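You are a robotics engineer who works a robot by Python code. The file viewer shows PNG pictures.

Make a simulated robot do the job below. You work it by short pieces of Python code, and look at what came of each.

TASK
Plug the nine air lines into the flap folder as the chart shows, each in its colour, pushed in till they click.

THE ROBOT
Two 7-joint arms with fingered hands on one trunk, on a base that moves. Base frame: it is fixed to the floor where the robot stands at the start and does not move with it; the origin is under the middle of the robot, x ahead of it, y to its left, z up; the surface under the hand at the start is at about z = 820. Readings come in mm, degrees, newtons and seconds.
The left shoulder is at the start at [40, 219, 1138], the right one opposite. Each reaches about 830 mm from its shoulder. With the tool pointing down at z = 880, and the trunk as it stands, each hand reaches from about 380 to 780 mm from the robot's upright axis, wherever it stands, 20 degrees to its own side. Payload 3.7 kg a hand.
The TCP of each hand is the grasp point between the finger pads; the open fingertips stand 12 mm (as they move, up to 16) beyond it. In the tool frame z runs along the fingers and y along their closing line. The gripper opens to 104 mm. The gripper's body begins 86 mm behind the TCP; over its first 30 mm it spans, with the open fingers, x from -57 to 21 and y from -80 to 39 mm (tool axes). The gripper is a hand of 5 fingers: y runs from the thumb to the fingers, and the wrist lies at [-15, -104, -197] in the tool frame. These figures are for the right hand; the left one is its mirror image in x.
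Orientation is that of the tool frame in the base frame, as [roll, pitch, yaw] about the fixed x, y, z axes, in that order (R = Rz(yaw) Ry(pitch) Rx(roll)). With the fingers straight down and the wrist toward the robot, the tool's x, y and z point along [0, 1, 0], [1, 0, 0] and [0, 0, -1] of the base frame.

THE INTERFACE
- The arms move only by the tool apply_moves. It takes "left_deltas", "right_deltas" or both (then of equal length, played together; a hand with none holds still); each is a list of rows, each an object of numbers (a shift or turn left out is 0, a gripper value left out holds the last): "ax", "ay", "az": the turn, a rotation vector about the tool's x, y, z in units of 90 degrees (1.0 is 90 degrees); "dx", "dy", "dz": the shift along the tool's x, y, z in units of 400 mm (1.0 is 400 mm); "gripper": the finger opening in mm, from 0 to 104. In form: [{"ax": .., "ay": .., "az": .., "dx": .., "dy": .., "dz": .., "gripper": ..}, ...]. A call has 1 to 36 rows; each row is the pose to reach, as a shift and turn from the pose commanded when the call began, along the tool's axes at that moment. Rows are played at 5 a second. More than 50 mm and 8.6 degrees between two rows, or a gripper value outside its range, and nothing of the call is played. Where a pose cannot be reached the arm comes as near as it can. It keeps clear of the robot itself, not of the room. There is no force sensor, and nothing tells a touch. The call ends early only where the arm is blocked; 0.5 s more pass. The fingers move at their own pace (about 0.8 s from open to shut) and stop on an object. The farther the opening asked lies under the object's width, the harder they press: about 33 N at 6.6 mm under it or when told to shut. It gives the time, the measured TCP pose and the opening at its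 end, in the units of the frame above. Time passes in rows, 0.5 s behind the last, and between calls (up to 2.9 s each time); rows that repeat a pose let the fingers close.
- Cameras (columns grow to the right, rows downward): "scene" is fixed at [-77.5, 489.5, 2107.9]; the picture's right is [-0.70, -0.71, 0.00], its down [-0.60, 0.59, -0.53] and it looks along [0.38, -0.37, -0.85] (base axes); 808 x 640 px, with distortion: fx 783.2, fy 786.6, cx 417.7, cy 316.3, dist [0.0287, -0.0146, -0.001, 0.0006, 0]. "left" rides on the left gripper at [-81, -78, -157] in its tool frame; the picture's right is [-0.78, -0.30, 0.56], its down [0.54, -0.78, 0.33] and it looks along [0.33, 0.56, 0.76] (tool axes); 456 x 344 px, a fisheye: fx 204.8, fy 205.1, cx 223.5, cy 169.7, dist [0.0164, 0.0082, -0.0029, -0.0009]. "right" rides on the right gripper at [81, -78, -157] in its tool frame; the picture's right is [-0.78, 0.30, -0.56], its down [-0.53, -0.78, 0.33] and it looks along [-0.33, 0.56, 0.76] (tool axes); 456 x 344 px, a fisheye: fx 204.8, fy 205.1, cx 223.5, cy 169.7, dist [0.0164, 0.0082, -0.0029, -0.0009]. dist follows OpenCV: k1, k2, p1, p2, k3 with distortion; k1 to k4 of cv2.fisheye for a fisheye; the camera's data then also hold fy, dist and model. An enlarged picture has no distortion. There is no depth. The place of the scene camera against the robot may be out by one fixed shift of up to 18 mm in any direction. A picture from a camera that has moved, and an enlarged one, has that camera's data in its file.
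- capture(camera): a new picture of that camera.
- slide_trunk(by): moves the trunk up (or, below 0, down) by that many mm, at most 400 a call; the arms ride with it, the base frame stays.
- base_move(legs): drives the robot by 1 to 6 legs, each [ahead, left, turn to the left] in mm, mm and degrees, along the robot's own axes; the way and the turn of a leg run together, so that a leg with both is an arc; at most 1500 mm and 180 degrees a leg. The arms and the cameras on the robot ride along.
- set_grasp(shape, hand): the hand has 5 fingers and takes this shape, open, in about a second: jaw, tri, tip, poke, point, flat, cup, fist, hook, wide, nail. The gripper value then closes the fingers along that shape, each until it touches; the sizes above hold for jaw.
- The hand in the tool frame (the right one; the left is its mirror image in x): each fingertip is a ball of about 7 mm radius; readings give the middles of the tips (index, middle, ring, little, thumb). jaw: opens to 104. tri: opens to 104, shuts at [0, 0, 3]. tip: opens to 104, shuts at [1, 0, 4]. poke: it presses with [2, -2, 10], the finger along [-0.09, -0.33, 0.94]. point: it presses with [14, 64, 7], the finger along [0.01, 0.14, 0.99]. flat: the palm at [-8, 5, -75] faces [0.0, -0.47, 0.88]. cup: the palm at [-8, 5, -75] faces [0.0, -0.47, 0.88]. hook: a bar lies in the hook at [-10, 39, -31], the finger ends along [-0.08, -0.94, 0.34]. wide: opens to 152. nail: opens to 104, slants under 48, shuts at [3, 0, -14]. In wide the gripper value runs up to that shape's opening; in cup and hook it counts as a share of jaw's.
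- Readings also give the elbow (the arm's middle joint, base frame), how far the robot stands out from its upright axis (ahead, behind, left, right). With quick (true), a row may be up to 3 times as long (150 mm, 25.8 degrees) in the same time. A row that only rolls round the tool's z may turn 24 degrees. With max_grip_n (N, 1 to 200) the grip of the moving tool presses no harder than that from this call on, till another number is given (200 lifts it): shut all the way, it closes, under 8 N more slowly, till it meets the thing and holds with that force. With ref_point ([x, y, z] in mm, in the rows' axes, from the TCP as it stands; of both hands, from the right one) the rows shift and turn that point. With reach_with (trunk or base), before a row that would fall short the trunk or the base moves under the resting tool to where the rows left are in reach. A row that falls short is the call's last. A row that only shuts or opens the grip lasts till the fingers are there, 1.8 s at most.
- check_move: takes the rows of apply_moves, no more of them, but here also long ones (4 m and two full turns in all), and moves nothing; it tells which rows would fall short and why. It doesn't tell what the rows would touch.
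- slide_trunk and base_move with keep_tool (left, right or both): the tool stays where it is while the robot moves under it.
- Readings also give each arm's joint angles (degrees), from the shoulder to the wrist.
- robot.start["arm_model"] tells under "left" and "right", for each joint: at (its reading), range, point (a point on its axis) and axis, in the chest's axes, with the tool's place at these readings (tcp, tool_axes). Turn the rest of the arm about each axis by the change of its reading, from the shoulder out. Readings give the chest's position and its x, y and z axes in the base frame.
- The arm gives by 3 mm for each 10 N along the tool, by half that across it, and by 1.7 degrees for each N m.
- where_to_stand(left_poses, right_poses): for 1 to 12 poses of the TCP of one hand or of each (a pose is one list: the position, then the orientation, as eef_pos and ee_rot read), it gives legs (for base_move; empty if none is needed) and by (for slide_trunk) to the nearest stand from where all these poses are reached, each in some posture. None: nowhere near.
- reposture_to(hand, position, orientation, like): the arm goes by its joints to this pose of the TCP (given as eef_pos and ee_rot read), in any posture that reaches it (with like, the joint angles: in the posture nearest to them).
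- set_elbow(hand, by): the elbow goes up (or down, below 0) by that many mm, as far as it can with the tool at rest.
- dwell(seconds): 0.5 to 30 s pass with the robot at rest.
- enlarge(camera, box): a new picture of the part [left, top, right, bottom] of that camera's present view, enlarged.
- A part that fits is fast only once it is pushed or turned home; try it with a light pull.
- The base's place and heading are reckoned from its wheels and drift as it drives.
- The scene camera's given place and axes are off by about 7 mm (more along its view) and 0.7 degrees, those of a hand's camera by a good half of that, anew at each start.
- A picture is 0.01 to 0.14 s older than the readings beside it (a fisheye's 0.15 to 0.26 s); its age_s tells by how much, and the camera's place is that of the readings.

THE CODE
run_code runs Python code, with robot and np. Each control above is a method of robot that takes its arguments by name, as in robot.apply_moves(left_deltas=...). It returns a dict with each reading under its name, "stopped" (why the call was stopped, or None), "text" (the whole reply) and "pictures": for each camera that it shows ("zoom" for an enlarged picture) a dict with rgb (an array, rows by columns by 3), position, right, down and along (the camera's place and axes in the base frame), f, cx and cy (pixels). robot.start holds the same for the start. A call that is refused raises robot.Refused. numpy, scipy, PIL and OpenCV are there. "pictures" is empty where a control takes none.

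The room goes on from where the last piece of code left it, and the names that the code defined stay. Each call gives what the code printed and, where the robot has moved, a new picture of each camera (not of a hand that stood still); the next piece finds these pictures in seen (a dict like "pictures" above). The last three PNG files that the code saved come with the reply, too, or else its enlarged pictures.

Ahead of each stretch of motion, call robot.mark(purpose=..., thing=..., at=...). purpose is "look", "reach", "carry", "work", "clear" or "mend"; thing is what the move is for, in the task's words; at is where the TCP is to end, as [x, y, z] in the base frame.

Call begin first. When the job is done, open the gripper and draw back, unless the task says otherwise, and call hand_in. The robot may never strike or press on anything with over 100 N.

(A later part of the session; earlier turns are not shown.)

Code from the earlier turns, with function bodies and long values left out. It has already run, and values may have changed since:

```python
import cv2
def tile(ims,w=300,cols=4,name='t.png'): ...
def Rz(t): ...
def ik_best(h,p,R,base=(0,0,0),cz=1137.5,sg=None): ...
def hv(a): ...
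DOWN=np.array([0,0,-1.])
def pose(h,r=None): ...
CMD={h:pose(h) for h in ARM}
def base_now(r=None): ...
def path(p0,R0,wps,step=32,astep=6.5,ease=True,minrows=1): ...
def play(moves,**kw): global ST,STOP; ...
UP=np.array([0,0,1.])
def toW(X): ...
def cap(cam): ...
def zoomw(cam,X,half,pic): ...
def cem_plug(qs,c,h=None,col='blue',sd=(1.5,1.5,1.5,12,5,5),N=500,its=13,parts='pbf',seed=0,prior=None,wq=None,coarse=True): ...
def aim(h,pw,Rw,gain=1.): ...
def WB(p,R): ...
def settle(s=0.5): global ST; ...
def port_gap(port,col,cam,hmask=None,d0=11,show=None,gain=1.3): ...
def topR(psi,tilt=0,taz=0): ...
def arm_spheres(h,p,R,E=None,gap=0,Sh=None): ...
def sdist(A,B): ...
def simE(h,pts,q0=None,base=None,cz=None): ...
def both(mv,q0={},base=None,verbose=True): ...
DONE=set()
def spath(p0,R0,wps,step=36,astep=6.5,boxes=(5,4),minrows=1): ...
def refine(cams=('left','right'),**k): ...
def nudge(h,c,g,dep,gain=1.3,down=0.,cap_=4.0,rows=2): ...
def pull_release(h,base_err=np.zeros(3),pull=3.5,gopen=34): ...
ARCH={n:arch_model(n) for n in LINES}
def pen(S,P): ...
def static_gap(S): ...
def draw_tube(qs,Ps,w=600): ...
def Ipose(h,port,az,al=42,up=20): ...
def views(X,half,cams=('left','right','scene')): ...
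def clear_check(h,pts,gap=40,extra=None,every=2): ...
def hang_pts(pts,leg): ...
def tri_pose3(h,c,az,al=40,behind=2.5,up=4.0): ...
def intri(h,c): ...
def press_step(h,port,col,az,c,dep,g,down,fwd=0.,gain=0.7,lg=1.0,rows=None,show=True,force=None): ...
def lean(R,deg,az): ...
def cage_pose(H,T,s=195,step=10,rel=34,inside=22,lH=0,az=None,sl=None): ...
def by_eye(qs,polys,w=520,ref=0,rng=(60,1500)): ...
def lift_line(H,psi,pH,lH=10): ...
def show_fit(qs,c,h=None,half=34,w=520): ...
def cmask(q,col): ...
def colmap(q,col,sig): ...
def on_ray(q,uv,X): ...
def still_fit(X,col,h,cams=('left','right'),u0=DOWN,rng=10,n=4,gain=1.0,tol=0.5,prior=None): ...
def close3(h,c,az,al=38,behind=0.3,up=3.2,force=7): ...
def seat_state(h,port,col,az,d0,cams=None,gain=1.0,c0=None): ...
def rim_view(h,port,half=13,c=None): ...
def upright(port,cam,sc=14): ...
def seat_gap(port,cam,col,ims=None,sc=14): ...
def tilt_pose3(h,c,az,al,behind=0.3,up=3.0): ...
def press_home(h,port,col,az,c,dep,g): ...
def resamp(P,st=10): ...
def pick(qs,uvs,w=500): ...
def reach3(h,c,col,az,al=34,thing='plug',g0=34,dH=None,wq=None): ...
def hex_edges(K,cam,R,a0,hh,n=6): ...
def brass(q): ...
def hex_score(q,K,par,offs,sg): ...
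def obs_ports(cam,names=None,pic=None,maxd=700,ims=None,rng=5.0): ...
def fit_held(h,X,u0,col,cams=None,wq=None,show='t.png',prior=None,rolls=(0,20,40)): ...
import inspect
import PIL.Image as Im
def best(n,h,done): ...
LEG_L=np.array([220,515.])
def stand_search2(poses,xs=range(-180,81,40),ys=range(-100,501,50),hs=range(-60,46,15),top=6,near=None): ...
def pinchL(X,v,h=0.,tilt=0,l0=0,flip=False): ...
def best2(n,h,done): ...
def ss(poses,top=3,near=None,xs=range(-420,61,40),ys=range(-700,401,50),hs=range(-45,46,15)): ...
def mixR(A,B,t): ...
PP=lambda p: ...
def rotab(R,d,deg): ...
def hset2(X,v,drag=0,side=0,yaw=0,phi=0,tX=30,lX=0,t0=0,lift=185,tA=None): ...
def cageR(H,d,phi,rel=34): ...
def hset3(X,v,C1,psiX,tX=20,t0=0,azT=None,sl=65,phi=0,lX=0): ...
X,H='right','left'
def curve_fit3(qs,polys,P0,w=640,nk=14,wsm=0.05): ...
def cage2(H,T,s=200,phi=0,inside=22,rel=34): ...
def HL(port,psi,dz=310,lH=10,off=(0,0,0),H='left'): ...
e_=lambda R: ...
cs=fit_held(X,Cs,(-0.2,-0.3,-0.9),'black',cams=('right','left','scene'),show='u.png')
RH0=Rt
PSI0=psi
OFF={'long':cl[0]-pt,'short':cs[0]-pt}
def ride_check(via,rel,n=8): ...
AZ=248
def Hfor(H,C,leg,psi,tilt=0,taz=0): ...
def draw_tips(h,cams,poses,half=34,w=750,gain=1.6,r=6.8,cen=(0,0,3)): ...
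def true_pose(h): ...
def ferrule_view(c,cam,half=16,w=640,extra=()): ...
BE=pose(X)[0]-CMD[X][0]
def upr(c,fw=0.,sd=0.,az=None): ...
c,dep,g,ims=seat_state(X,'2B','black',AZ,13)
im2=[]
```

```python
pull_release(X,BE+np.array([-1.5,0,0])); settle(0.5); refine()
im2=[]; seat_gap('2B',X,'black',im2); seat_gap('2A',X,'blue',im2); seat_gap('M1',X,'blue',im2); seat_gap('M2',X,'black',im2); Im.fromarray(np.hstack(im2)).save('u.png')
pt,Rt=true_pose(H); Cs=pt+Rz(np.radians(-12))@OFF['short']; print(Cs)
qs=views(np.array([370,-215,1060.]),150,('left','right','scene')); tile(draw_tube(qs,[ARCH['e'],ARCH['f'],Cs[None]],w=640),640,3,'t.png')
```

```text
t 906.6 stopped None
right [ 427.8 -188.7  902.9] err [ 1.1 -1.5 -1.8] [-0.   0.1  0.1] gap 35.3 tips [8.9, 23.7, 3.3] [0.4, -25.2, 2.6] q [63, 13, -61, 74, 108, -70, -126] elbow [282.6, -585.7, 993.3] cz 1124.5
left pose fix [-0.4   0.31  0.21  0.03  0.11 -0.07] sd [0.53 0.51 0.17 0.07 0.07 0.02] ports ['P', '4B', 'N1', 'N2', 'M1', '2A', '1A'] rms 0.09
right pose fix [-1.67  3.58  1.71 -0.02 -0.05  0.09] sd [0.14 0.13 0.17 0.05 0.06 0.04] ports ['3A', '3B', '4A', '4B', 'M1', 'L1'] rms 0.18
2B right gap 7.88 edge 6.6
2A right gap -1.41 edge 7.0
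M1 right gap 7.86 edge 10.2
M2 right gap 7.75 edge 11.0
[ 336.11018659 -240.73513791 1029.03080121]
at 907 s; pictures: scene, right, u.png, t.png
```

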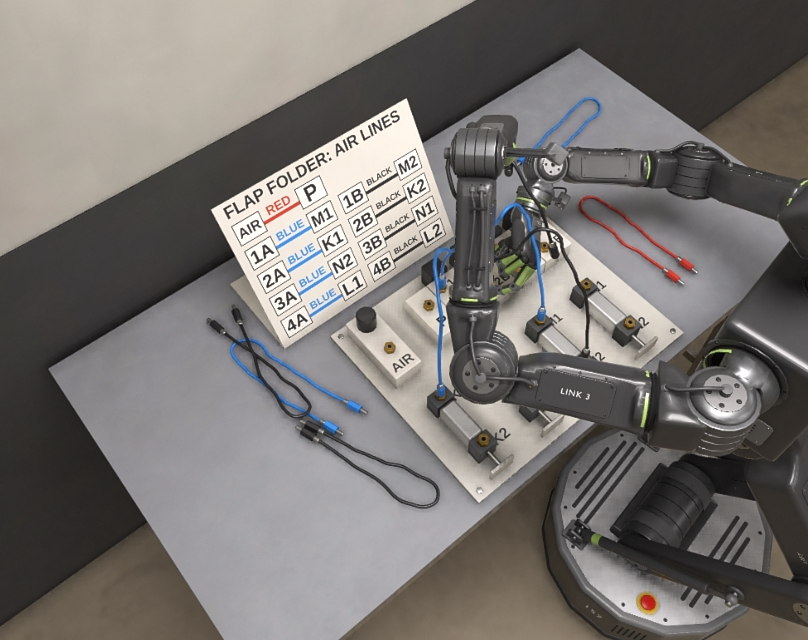

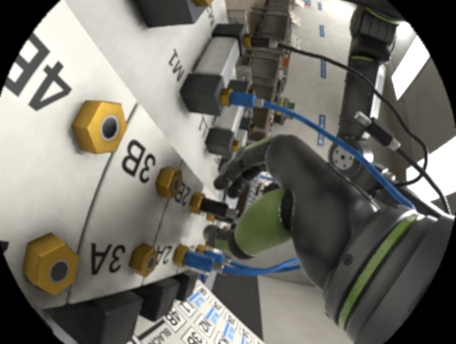

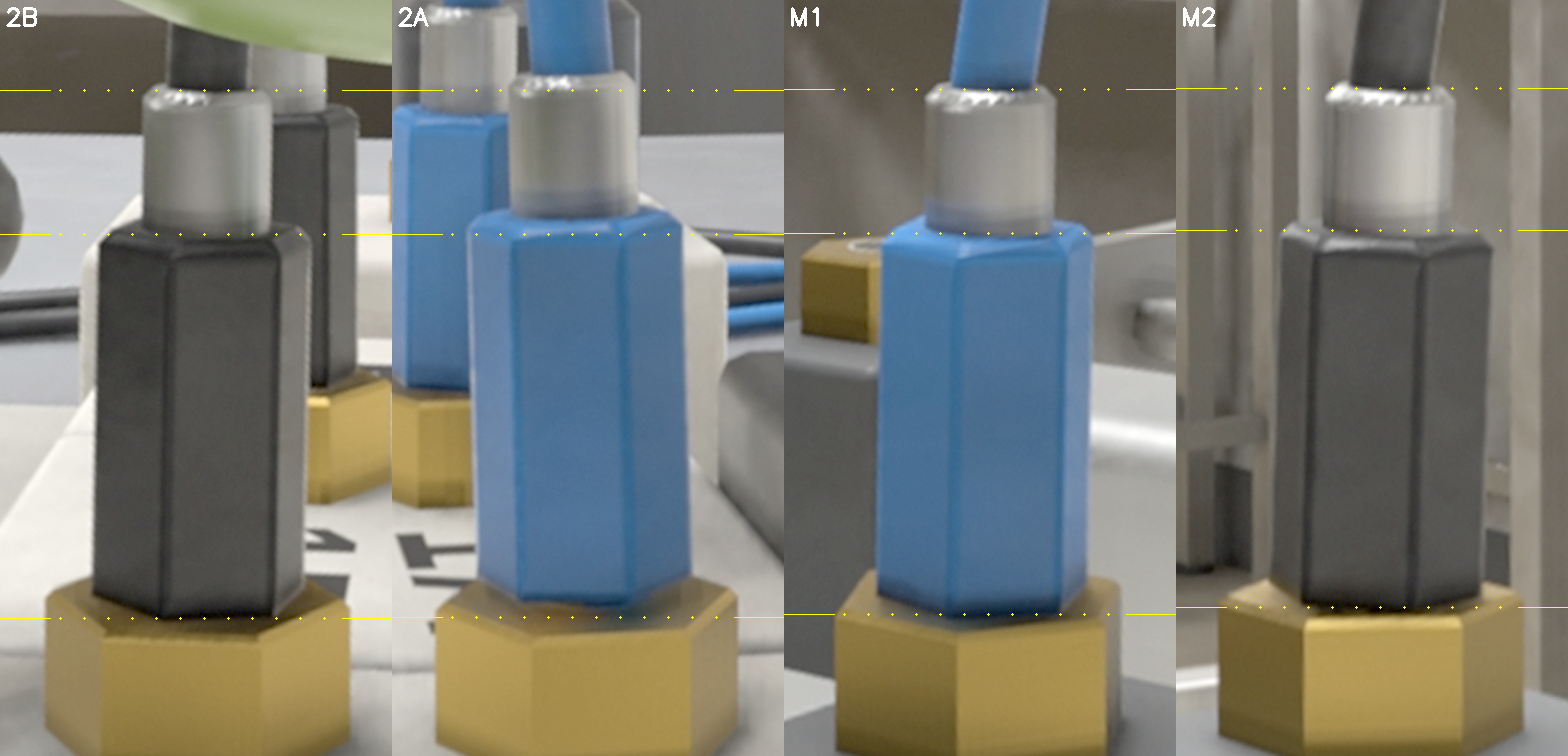

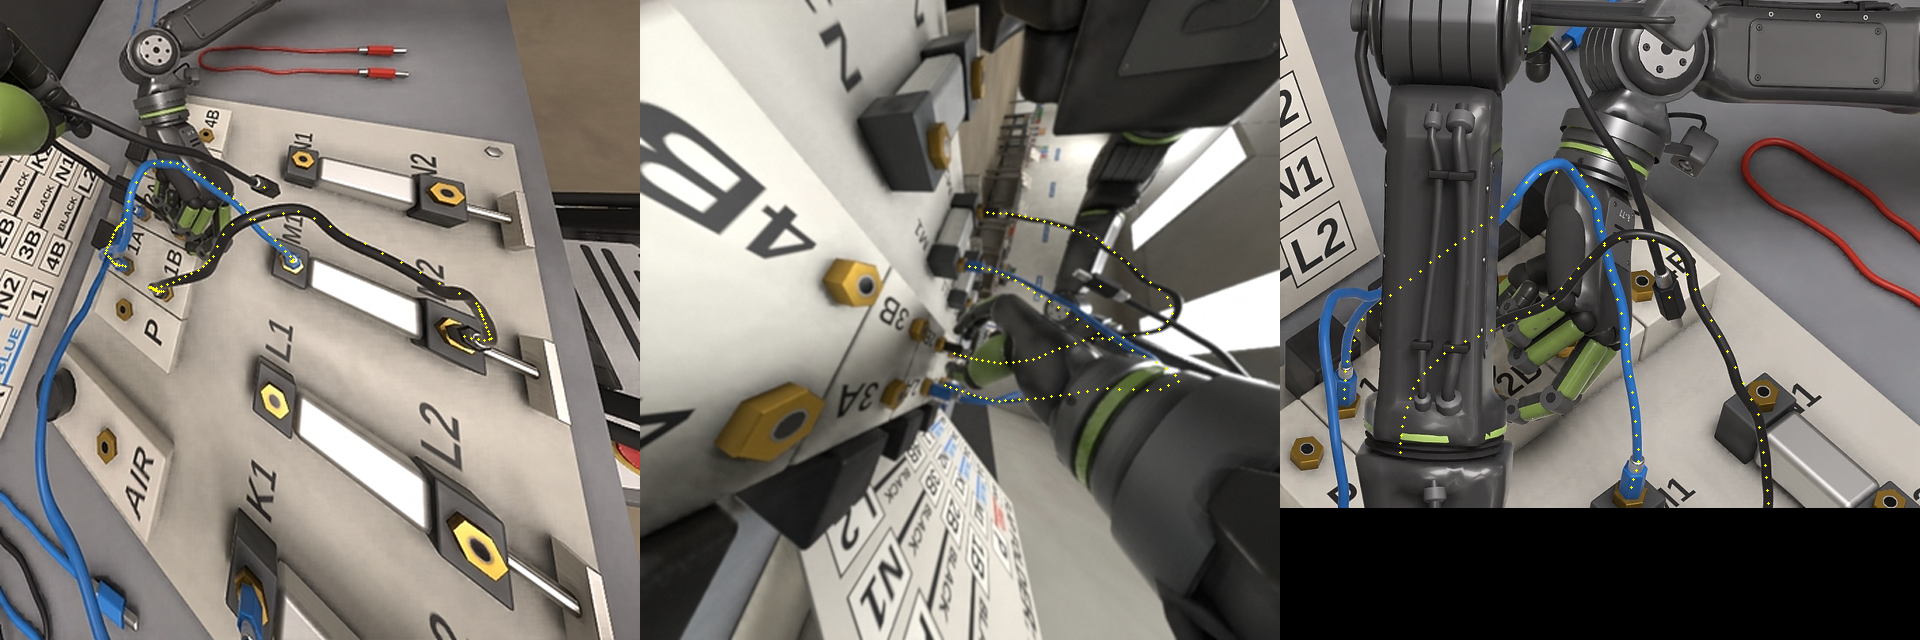

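```python
DONE.add('2B')
ims=[]
for p_ in ('2A','1A','1B','2B'):
    q=zoomw(X,PP(p_)+UP*4,16,cap(X))[1]; ims.append(np.rot90(q['rgb'],1))
tile([np.ascontiguousarray(i) for i in ims],480,4,'t.png')
for p_ in ('2A','1A','M1'): port_gap(p_,'blue',X,d0=13)
for az in (255,265,275):
    t=WB(*Ipose(X,'2A',az,34,16)[1:]); print(az,round(simE(X,[t])[0][2]))
    S=arm_spheres(X,*Ipose(X,'2A',az,34,16)[1:],None,28); b_=PP('2B')+np.arange(0,120,8)[:,None]*UP; print('  to 2B limb',round(-pen(S,b_).max()),'static',round(static_gap(S)),'e',round(-pen(S,ARCH['e']).max()))
```

```text
2A right barrel front over port 0.75 tilt [ 0.6 -3.5] score 1.13 [np.float64(0.7), np.float64(0.5), np.float64(0.4), np.float64(0.9)]
1A right barrel front over port 0.27 tilt [0.3 2. ] score 0.85 [np.float64(0.3), np.float64(-0.0), np.float64(-0.0), np.float64(-0.0)]
M1 right barrel front over port 0.07 tilt [-2.4  1.3] score 1.37 [np.float64(0.1), np.float64(0.1), np.float64(0.1), np.float64(0.1)]
255 22
  to 2B limb 5 static 108 e 55
265 -99
  to 2B limb 14 static 87 e 58
275 -99
  to 2B limb 19 static 59 e 61
at 907 s; pictures: t.png
```

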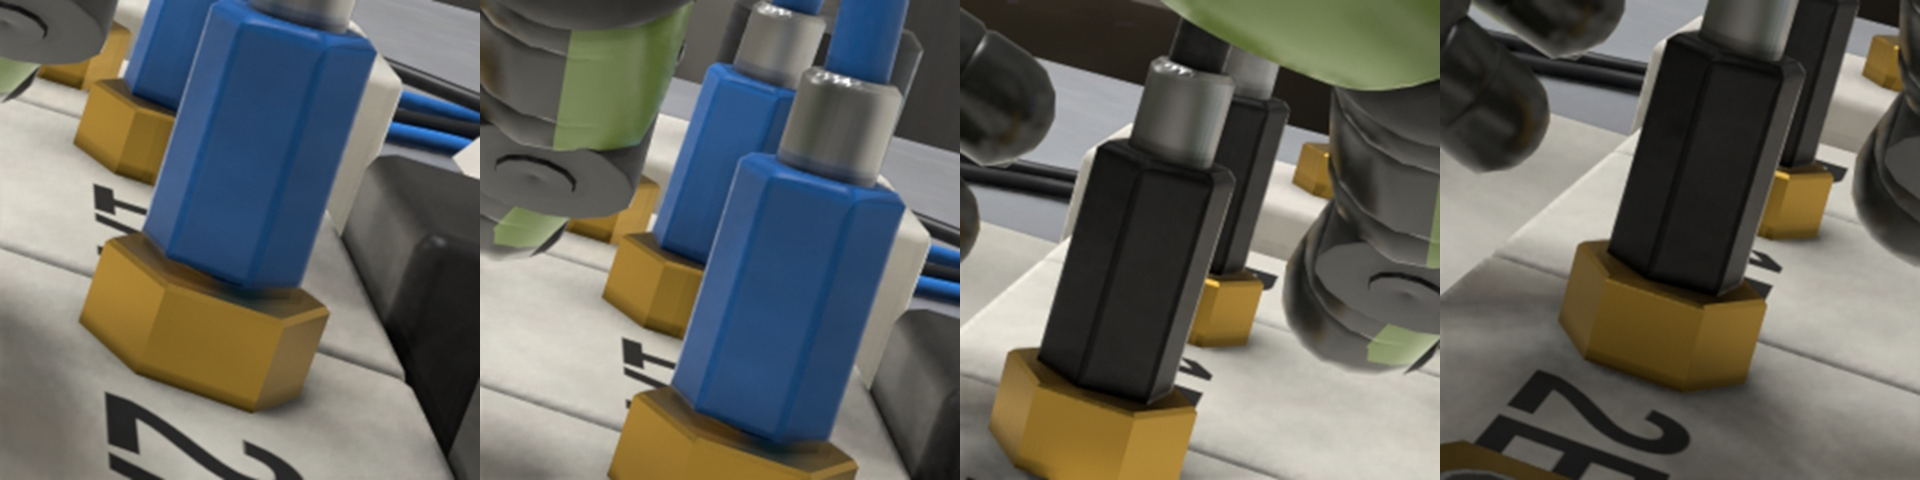

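```python
A2=252; c2A=(PP('2A')+UP*13.8,DOWN); t=aim(X,*tri_pose3(X,c2A,A2,36,0.0,3.2)); pc,Rc=CMD[X]; z=t[1][:,2]
PR=path(pc,Rc,[(pc-Rc[:,2]*32,Rc),(0.5*(pc+t[0])-z*50,t[1]),(t[0]-z*32,t[1]),t],step=16); n=len(PR)
both({X:PR}); clear_check(X,PR,gap=30,extra=PP('2B')+np.arange(0,60,8)[:,None]*UP,every=1); print([round(o[2]) for o in simE(X,PR)])
sp=np.array([336,-241,1002.])+np.arange(0,60,8)[:,None]*UP; print([round(-pen(arm_spheres(X,toW(p),R,None,30),sp).max()) for p,R in PR])
```

```text
right 10 rows; min margin 27 end 27 jump 6 q [69, 7, -61, 49, 118, -79, -145] elbow [ 297. -543. 1020.]
  arms gap 118 at row 0 spheres [0, 23] end 144
right (tube, chart/knob, lowest): [(-8, 167, 900), (1, 175, 911), (-6, 176, 919), (-20, 166, 923), (-24, 153, 924), (-23, 139, 920), (-21, 125, 913), (-15, 117, 904), (-7, 113, 898), (-2, 112, 895)]
[32, 34, 37, 40, 36, 33, 30, 28, 27, 27]
[30, 22, 27, 42, 52, 65, 77, 87, 89, 90]
at 907 s; pictures: none, as the robot has not moved
```

```python
robot.mark(purpose='mend',thing='blue plug in 2A',at=t[0].tolist())
play({X:(PR,[34]*(n-3)+[30,28,28])}); settle(0.5); refine()
intri(X,c2A); ims,qs=draw_tips(X,('right','left'),[true_pose(X)],half=34,w=600); tile(ims,600,2,'u.png')
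```

```text
t 909.7 stopped None
right [ 481.6 -194.7  901.5] err [-0.2 -0.5 -2.9] [-0.2 -0.1 -0.1] gap 27.2 tips [8.4, 21.3, 3.9] [0.1, -22.4, 2.5] q [67, 6, -57, 50, 113, -80, -144] elbow [293.7, -540.8, 1013.6] cz 1125.1
left pose fix [-0.46  0.28  0.26  0.03  0.1  -0.06] sd [0.49 0.47 0.19 0.06 0.06 0.02] ports ['P', '4A', '4B', 'N1', 'N2', 'M1', '2B', '3B'] rms 0.09
right pose fix [-2.28  4.26  0.57  0.01 -0.23 -0.19] sd [0.15 0.17 0.14 0.05 0.08 0.02] ports ['3A', '3B', '4A', '4B', '2B', 'L1', 'K2'] rms 0.11
axis ahead of the grip 0.6, sideways -0.6, grip above centre 2.9, alpha 36.2 beta 0.1 | tips (up,fwd,side) [[-4.2, -6.1, 22.2], [9.4, 4.1, 22.3], [3.4, -2.4, -21.5]]
at 910 s; pictures: scene, right, u.png
```

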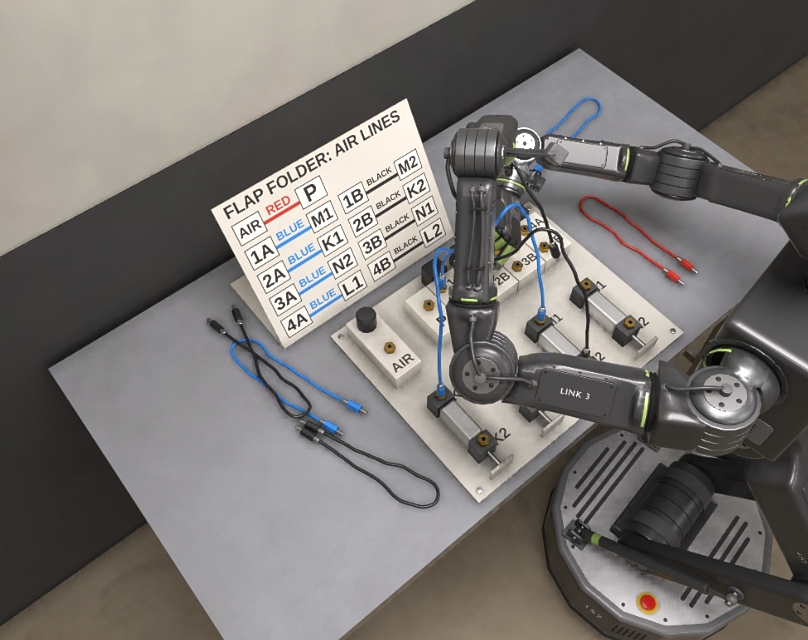

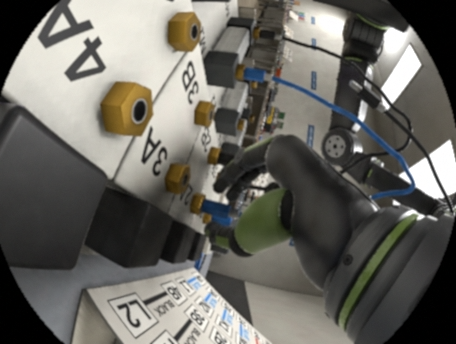

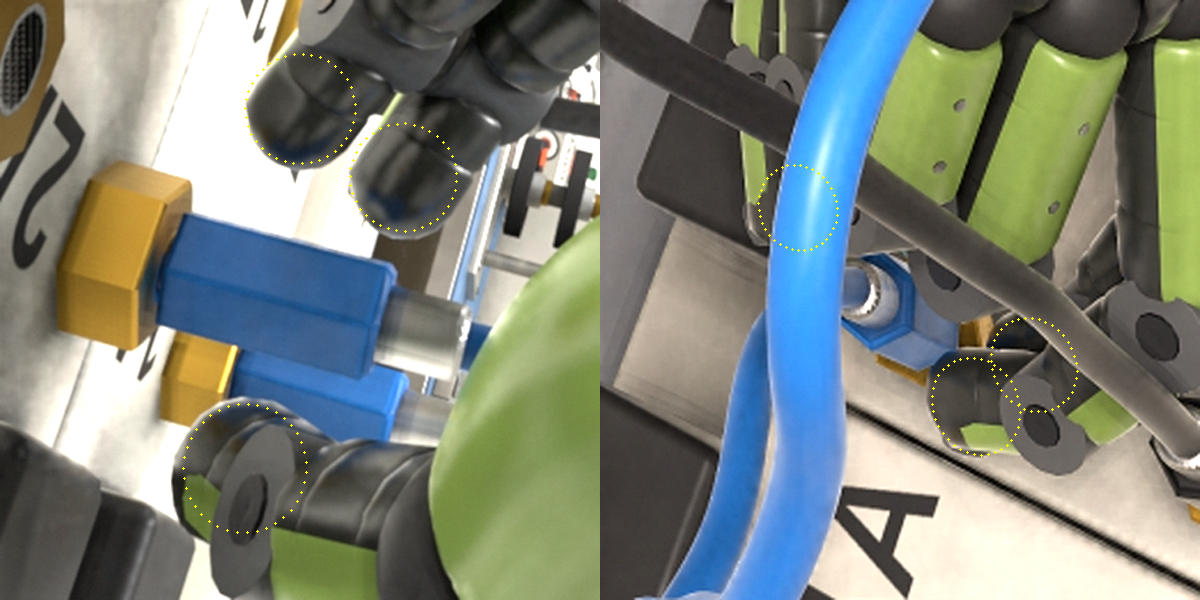

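```python
close3(X,c2A,A2,al=36,behind=-0.3,up=3.2); intri(X,c2A); BE=pose(X)[0]-CMD[X][0]
pc,Rc=CMD[X]; D_=-hv(A2); pts=[(pc-UP*d+D_*0.5*d/8,Rc) for d in (1.5,4,6.5,8,8)]
robot.mark(purpose='work',thing='press the plug home in 2A',at=pts[-1][0].tolist())
play({X:(pts,0)},max_grip_n=21); refine((X,)); print('lag',(pose(X)[0]-CMD[X][0]-BE).round(1)); intri(X,(PP('2A')+UP*13,DOWN))
im2=[]; seat_gap('2A',X,'blue',im2); seat_gap('M1',X,'blue',im2); Im.fromarray(np.hstack(im2)).save('u.png')
```

```text
last shift [0.9 0.7 0.3]
t 911.9 stopped None
right [ 481.8 -194.5  901.9] err [-0.9 -1.  -2.8] [-0.3 -0.  -0.1] gap 10.6 tips [8.6, 11.2, 4.1] [-0.3, -13.0, 2.5] q [67, 6, -57, 50, 113, -80, -144] elbow [292.9, -542.9, 1011.4] cz 1125.1
axis ahead of the grip 2.9, sideways 2.6, grip above centre 1.7, alpha 36.2 beta -0.0 | tips (up,fwd,side) [[-5.6, -8.3, 8.9], [8.6, 2.4, 9.7], [2.6, -4.3, -15.3]]
t 914.2 stopped None
right [ 482.9 -196.2  901.1] err [ 0.1 -3.2  4.4] [ 0.3 -0.   0. ] gap 7.2 tips [8.8, 8.1, 3.7] [-2.1, -10.7, 2.2] q [67, 5, -57, 48, 113, -81, -145] elbow [293.8, -540.7, 1015.2] cz 1126.2
right pose fix [-4.25  4.61  0.75  0.07 -0.23 -0.06] sd [0.18 0.19 0.14 0.05 0.08 0.02] ports ['3B', '4A', '4B', '3A', '2B', 'L1', 'K2'] rms 0.24
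lag [ 0.9 -2.2  7.2]
axis ahead of the grip 0.8, sideways -0.1, grip above centre 2.0, alpha 35.6 beta 0.1 | tips (up,fwd,side) [[-5.2, -6.6, 8.4], [7.6, 2.9, 11.3], [4.5, -1.5, -10.3]]
2A right gap 7.88 edge 5.7
M1 right gap 7.48 edge 10.8
at 914 s; pictures: scene, right, u.png
```

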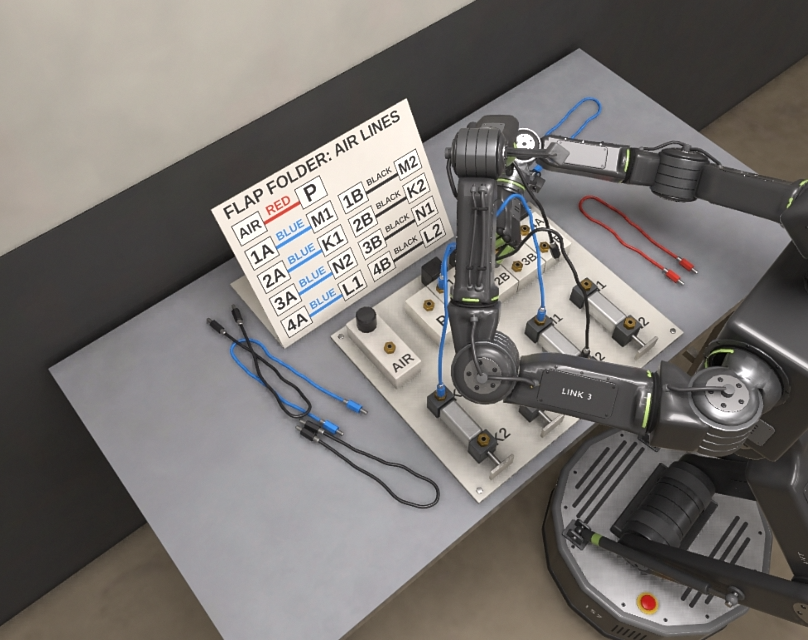

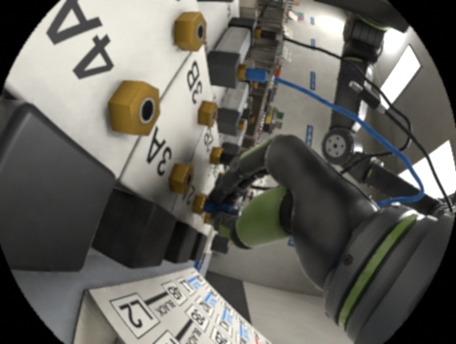

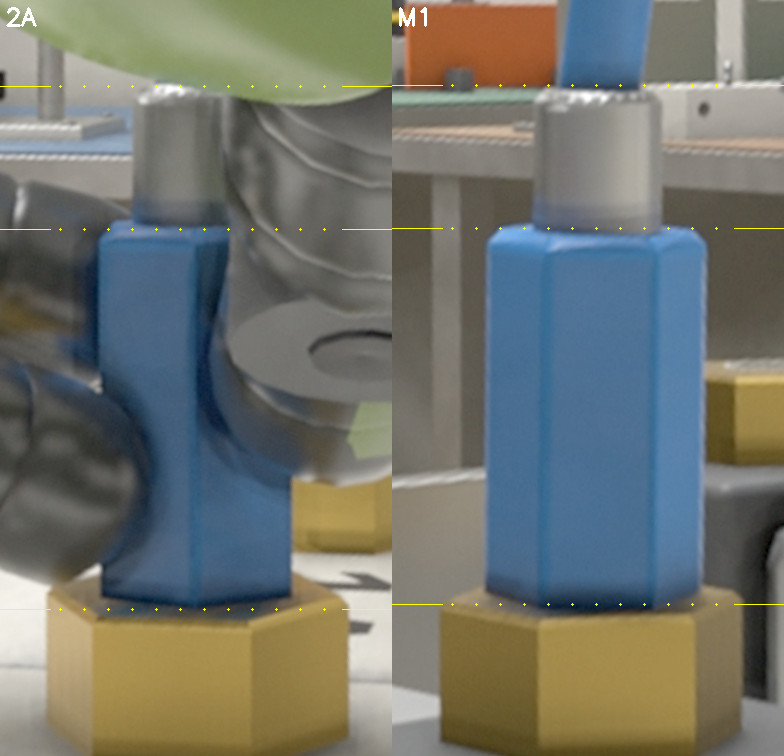

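```python
pc,Rc=CMD[X]; pts=[(pc-UP*1.8,Rc)]*2
play({X:(pts,0)}); refine((X,)); print('lag',(pose(X)[0]-CMD[X][0]-BE).round(1)); im2=[]; seat_gap('2A',X,'blue',im2)
pull_release(X,BE); settle(0.5); refine((X,)); seat_gap('2A',X,'blue',im2); seat_gap('M1',X,'blue',im2); Im.fromarray(np.hstack(im2)).save('u.png'); port_gap('2A','blue',X,d0=13)
```

```text
t 914.9 stopped None
right [ 482.9 -196.2  901.1] err [ 0.1 -3.2  6.2] [ 0.4 -0.1  0.1] gap 6.7 tips [8.8, 8.1, 3.7] [0.2, -11.2, 2.0] q [67, 5, -57, 48, 113, -81, -146] elbow [293.8, -540.7, 1015.2] cz 1126.2
right pose fix [-4.16  4.62  1.15  0.01 -0.17 -0.06] sd [0.18 0.19 0.14 0.05 0.07 0.02] ports ['3B', '4A', '4B', '3A', '2B', 'L1', 'K2'] rms 0.25
lag [ 0.9 -2.2  9. ]
2A right gap 7.88 edge 5.2
t 916.7 stopped None
right [ 485.8 -197.2  902.8] err [ 2.  -2.  -3.1] [-0.4  0.1 -0.3] gap 34.5 tips [8.9, 25.9, 3.9] [-0.5, -25.0, 3.1] q [68, 6, -59, 49, 115, -80, -145] elbow [297.7, -542.1, 1016.1] cz 1125.2
right pose fix [-2.69  3.88  2.36  0.   -0.08 -0.07] sd [0.16 0.16 0.16 0.04 0.05 0.04] ports ['3A', '3B', '4A', '4B', '2B', '1A', 'L1'] rms 0.16
2A right gap 7.77 edge 7.0
M1 right gap 7.63 edge 10.4
2A right barrel front over port -0.67 tilt [-0.5 -4.6] score 1.43 [np.float64(-0.7), np.float64(-0.7), np.float64(-0.7), np.float64(-0.7)]
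at 917 s; pictures: scene, right, u.png
```

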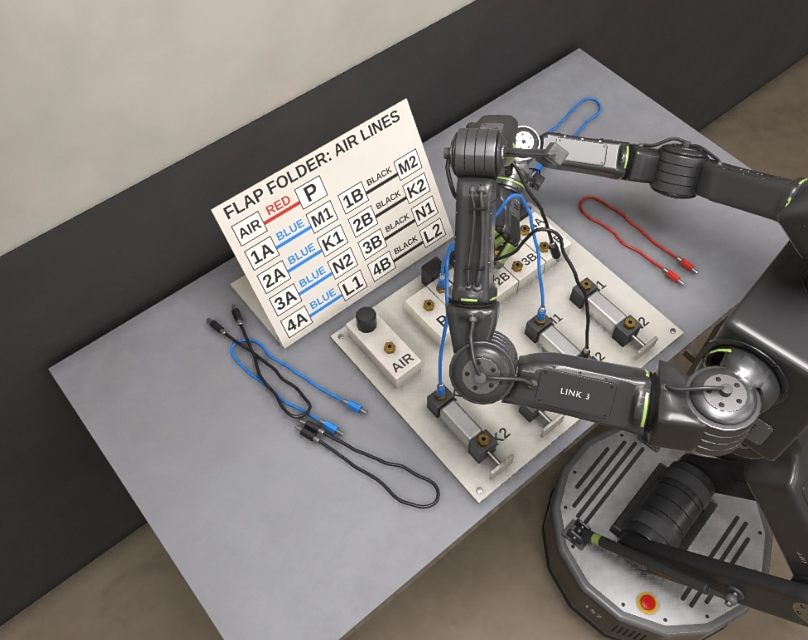

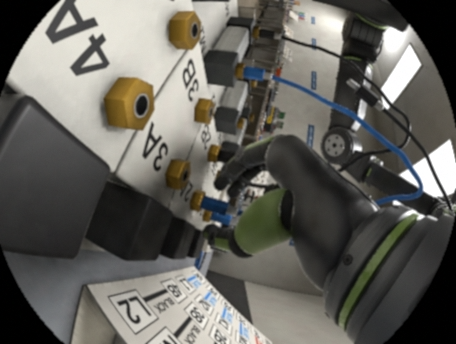

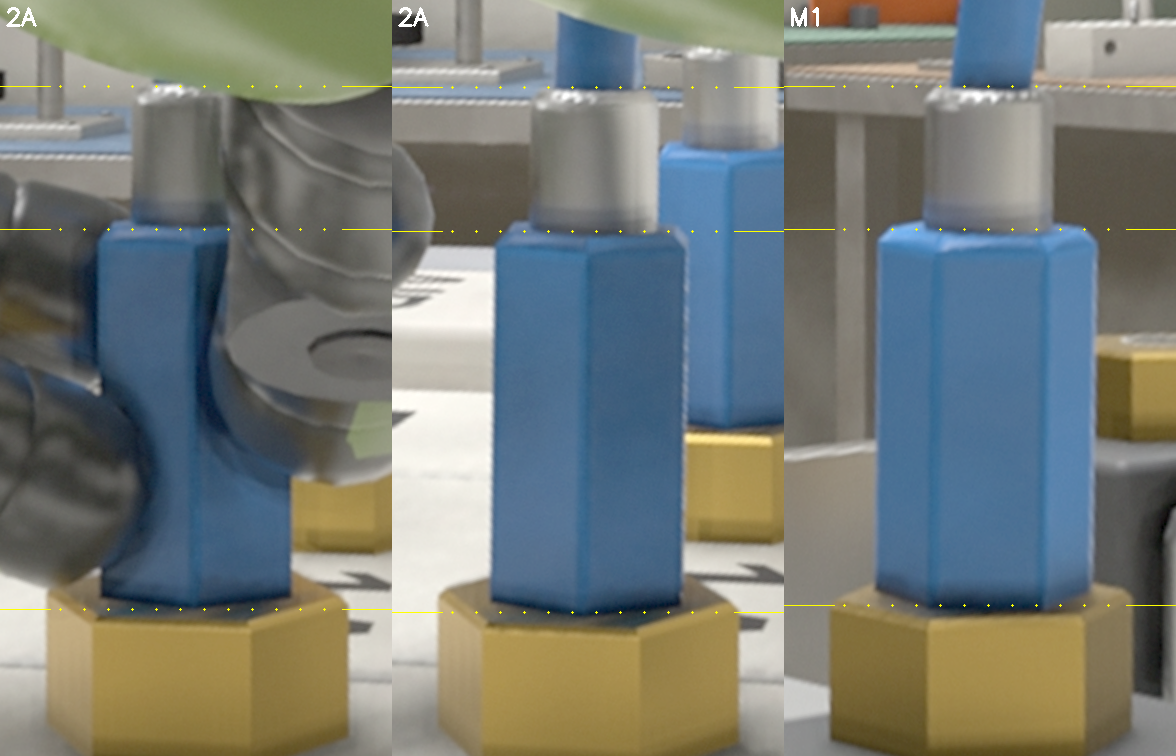

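```python
def stand_clear(poses,xs,ys,hs,AP,top=5,near=None,minm=15):
    out=[]
    for x in xs:
        for y in ys:
            if x>55+0.087*y or np.hypot(x-LEG_L[0],y-LEG_L[1])<315 or np.hypot(x-100,y+810)<325: continue
            for hd in hs:
                m=[];cl=[]
                for h,p,R in poses:
                    mm,Q,E=ik_best(h,p,R,(x,y,hd),sg=-1); m.append(mm)
                    if mm<minm: break
                    cl.append(-pen(arm_spheres(h,p,R,E,20)[22:],AP).max())
                if len(cl)==len(poses): out.append((min(min(m),40)+0.3*min(min(cl),60)-(0.02*np.hypot(x-near[0],y-near[1]) if near is not None else 0),(x,y,hd),np.round(m).astype(int).tolist(),np.round(cl).astype(int).tolist()))
    out.sort(key=lambda o:-o[0])
    for o in out[:top]: print('  ',o[1:])
    return out
AP=np.vstack([ARCH[m] for m in 'aef']); b0=base_now()[0]
for az in (195,210,222):
    print(az); ps=[Ipose('right','K2',az,38,14),('right',)+tri_pose3(X,(np.array([270,-20,1150.]),DOWN),az+5,38),('right',)+tri_pose3(X,(np.array([310,-130,1175.]),DOWN),az+12,38),('left',np.array([310,150,960.]),lean(topR(-60),15,120))]
    o=stand_clear(ps,range(-420,-59,40),range(-350,151,50),range(-15,46,15),AP,top=3,near=b0[:2])
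    print('   over pose from here',round(ik_best(*ps[2],b0,sg=-1)[0]))
```

```text
195
   ((-260, -100, 0), [40, 47, 53, 53], [85, 166, 150, 123])
   ((-300, -50, 0), [42, 53, 47, 56], [102, 166, 150, 123])
   ((-340, -50, 0), [45, 50, 45, 44], [106, 166, 150, 123])
   over pose from here 33
210
   ((-260, -100, 0), [43, 49, 41, 53], [55, 137, 141, 123])
   ((-300, -100, 0), [41, 44, 38, 51], [61, 137, 141, 123])
   ((-260, -50, 0), [40, 53, 37, 57], [59, 137, 141, 123])
   over pose from here 37
222
   ((-220, -200, 15), [43, 49, 42, 43], [10, 113, 135, 123])
   ((-220, -150, 0), [36, 42, 37, 50], [17, 113, 135, 123])
   ((-260, -150, 15), [43, 53, 37, 40], [17, 113, 135, 123])
   over pose from here 41
at 917 s; pictures: none, as the robot has not moved
```

```python
psi2=-25; Q=Rz(np.radians(psi2-PSI0)); pH=np.array([448,-272,1170.]); tH=WB(pH,Q@RH0); cS=(pH+Q@OFF['short'],Q@cs[1]); print(cS)
AZ=228; pw,Rw=tri_pose3(X,cS,AZ,34,0.0,3.6); tW=WB(pw-Rw[:,2]*55,Rw); pc,Rc=CMD[X]
PR=path(pc,Rc,[(pc-Rc[:,2]*40,Rc),(pc+np.array([-20,-150,50]),Rc),(tW[0]+np.array([45,-45,-30]),mixR(Rc,tW[1],0.6)),tW],step=26); n=len(PR)
Ph=spath(*CMD[H],[tH],step=16,astep=4); PL=[CMD[H]]*(n+3-len(Ph))+Ph; PR=PR+[PR[-1]]*3
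both({X:PR,H:PL}); print([round(o[2]) for o in simE(X,PR)]); clear_check(X,PR,gap=34,extra=PP('2B')+np.arange(0,160,8)[:,None]*UP)
print([round(-pen(arm_spheres(X,toW(p),R,None,34),s+np.arange(-27,40,8)[:,None]*UP).max()) for (p,R),s in zip(PR,hang_pts(PL,'short'))])
```

```text
(array([ 360.19402405, -337.65537439, 1033.92460717]), array([-0.1831561 , -0.27916474, -0.94261386]))
right 20 rows; min margin 29 end 30 jump 11 q [80, 42, -51, 114, 114, -78, -73] elbow [ 254. -727. 1096.]
left 20 rows; min margin 25 end 25 jump 5 q [90, 25, -48, 98, 69, -90, 38] elbow [ 253.   35. 1140.]
  arms gap 112 at row 19 spheres [8, 17] end 112
[29, 32, 32, 32, 32, 31, 30, 31, 33, 34, 35, 35, 36, 36, 32, 30, 30, 30, 30, 30]
right (tube, chart/knob, lowest): [(-25, 125, 919), (-67, 130, 930), (-103, 144, 938), (-131, 178, 958), (-137, 223, 992), (-144, 267, 1012), (-144, 307, 1027), (-126, 325, 1035), (-119, 328, 1036), (-119, 328, 1036)]
[84, 73, 74, 85, 100, 114, 128, 132, 130, 125, 117, 106, 92, 69, 44, 33, 33, 33, 31, 30]
at 917 s; pictures: none, as the robot has not moved
```

```python
robot.mark(purpose='reach',thing='second black plug, for K2',at=tW[0].tolist())
play({X:(PR,34),H:(PL,None)}); settle(1.0); refine()
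qs=views(cS[0],70,('right','left','scene')); tile([q['rgb'] for q in qs],500,3,'u.png')
```

```text
t 922.4 stopped None
right [ 336.6 -353.8 1080.3] err [ 0.9 -1.2 -4.1] [-0.  -0.1  0.3] gap 34.3 tips [9.9, 23.6, 3.9] [-0.5, -25.0, 3.1] q [82, 42, -54, 115, 114, -76, -73] elbow [256.7, -733.1, 1105.0] cz 1126.5
left [ 449.4 -263.  1169.5] err [ 0.4  0.3 -0.5] [ 0.   0.2 -0.3] gap 0.0 tips [-4.2, -10.1, -1.8] [6.0, 6.7, -2.9] q [92, 27, -50, 99, 72, -88, 38] elbow [245.7, 35.9, 1147.2] cz 1126.5
left pose fix [ 0.11 -0.51 -0.46 -0.07 -0.01 -0.09] sd [0.57 0.51 0.28 0.06 0.08 0.03] ports ['P', '3A', '3B', '4B', 'N1', '2B', '4A', '2A'] rms 0.07
right pose fix [-1.77  3.26  0.53  0.01 -0.03 -0.05] sd [0.27 0.13 0.21 0.03 0.04 0.02] ports ['K2', 'L1', 'L2', '3A', '3B', '4A', '4B', 'N1', 'N2', 'M1', 'M2', '2B'] rms 0.07
at 924 s; pictures: scene, right, left, u.png
```

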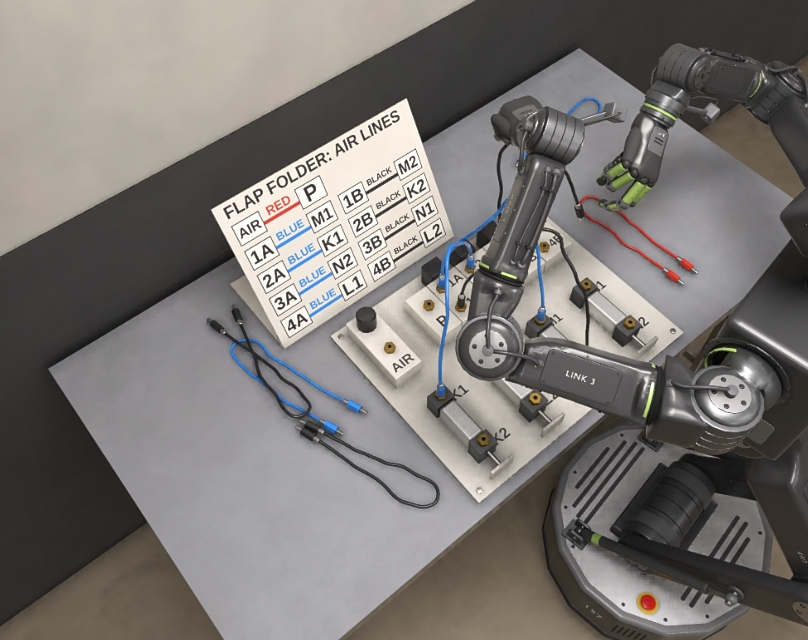

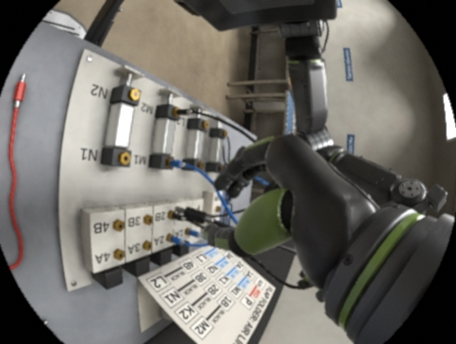

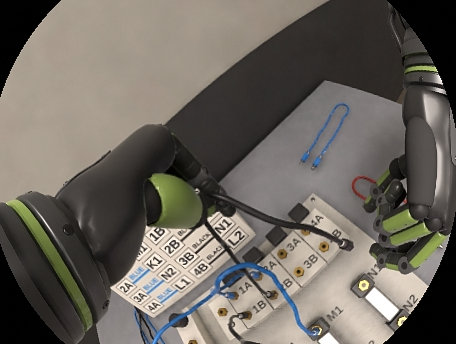

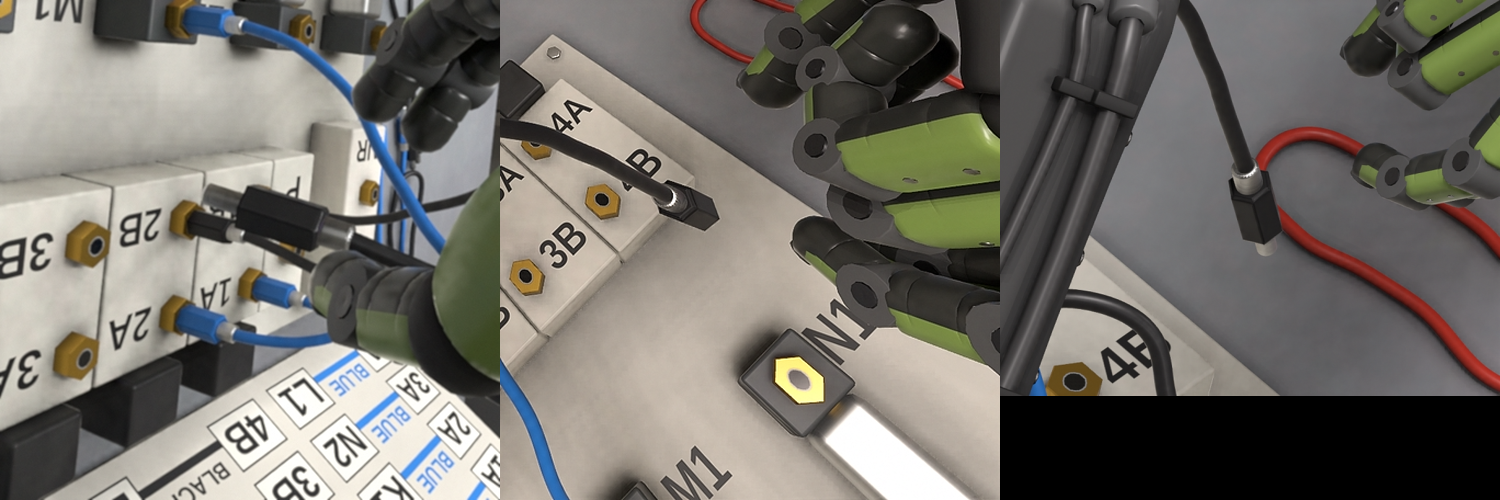

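```python
Cs=pick(qs,[(283,218),(693,207),(1255,212)],w=500)
c=fit_held(X,Cs,cS[1],'black',cams=('right','left','scene'),show='u.png')
pw,Rw=tri_pose3(X,c,AZ,34,0.0,3.6); print(round(simE(X,[aim(X,pw,Rw)])[0][2]),round(sdist(arm_spheres(X,pw,Rw,None,28),arm_spheres(H,*true_pose(H)))[0]))
src=inspect.getsource(reach3).replace('al,0.3,3.8','al,0.0,3.6').replace('return fit_held(h,cn[0],c[1],col,wq=wq)','return fit_held(h,cn[0],c[1],col,wq=wq,cams=cams)').replace('wq=None):','wq=None,cams=None):'); exec(src)
c=reach3(X,c,'black',AZ,al=34,thing='second black plug, for K2',cams=('right','left','scene'))
```

```text
picked [ 357.3 -334.8 1035.3] [1.3 1.3 1.2]
scene pose fix [-0.04 -0.04 -0.07  0.   -0.    0.  ] sd [0.63 0.53 0.54 0.02 0.03 0.01] ports ['AIR', 'P', 'K2', 'L2', '4B', 'N1', 'N2'] rms 0.02
C [ 358.2 -334.8 1036. ] u [-0.182 -0.28  -0.942] flat az 44 scores/tip along view [(0.86, np.float64(0.0)), (0.86, np.float64(0.0)), (0.86, np.float64(0.0)), (0.86, np.float64(0.0)), (0.86, np.float64(0.0)), (0.86, np.float64(-0.0)), (0.86, np.float64(0.0))]
axis ahead of the grip 45.6, sideways 2.8, grip above centre 30.2, alpha 34.0 beta 0.2 | tips (up,fwd,side) [[21.6, -51.7, 21.1], [37.2, -42.7, 22.0], [30.9, -46.5, -27.5]]
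33 105
t 924.9 stopped None
right [ 359.2 -328.2 1040.3] err [ 1.  -1.4 -3.9] [-0.3 -0.2 -0.2] gap 28.3 tips [8.9, 20.3, 3.7] [0.3, -19.9, 2.8] q [78, 39, -58, 112, 108, -72, -76] elbow [268.2, -717.5, 1085.6] cz 1126.4
right pose fix [-1.58  3.65 -0.08 -0.11 -0.06 -0.13] sd [0.25 0.12 0.19 0.03 0.04 0.02] ports ['K2', 'L2', '3A', '3B', '4A', '4B', 'N1', 'N2', 'M1', 'M2', '2B'] rms 0.08
left pose fix [ 0.14 -0.91 -0.58 -0.03 -0.01 -0.05] sd [0.58 0.57 0.32 0.07 0.08 0.03] ports ['P', '3A', '3B', '4B', 'N1', '2B', '2A'] rms 0.15
C [ 358.  -335.2 1036.3] u [-0.184 -0.27  -0.945] flat az 41 scores/tip along view [(0.83, np.float64(0.0)), (0.83, np.float64(-0.2)), (0.83, np.float64(-0.1)), (0.83, np.float64(-0.2)), (0.83, np.float64(-0.1)), (0.83, np.float64(-0.3)), (0.83, np.float64(0.1))]
axis ahead of the grip -1.1, sideways -0.8, grip above centre 2.5, alpha 34.5 beta 0.4 | tips (up,fwd,side) [[-5.1, -4.6, 21.3], [10.0, 5.9, 21.8], [2.7, -0.5, -18.8]]
at 925 s; pictures: scene, right, u.png, t.png
```

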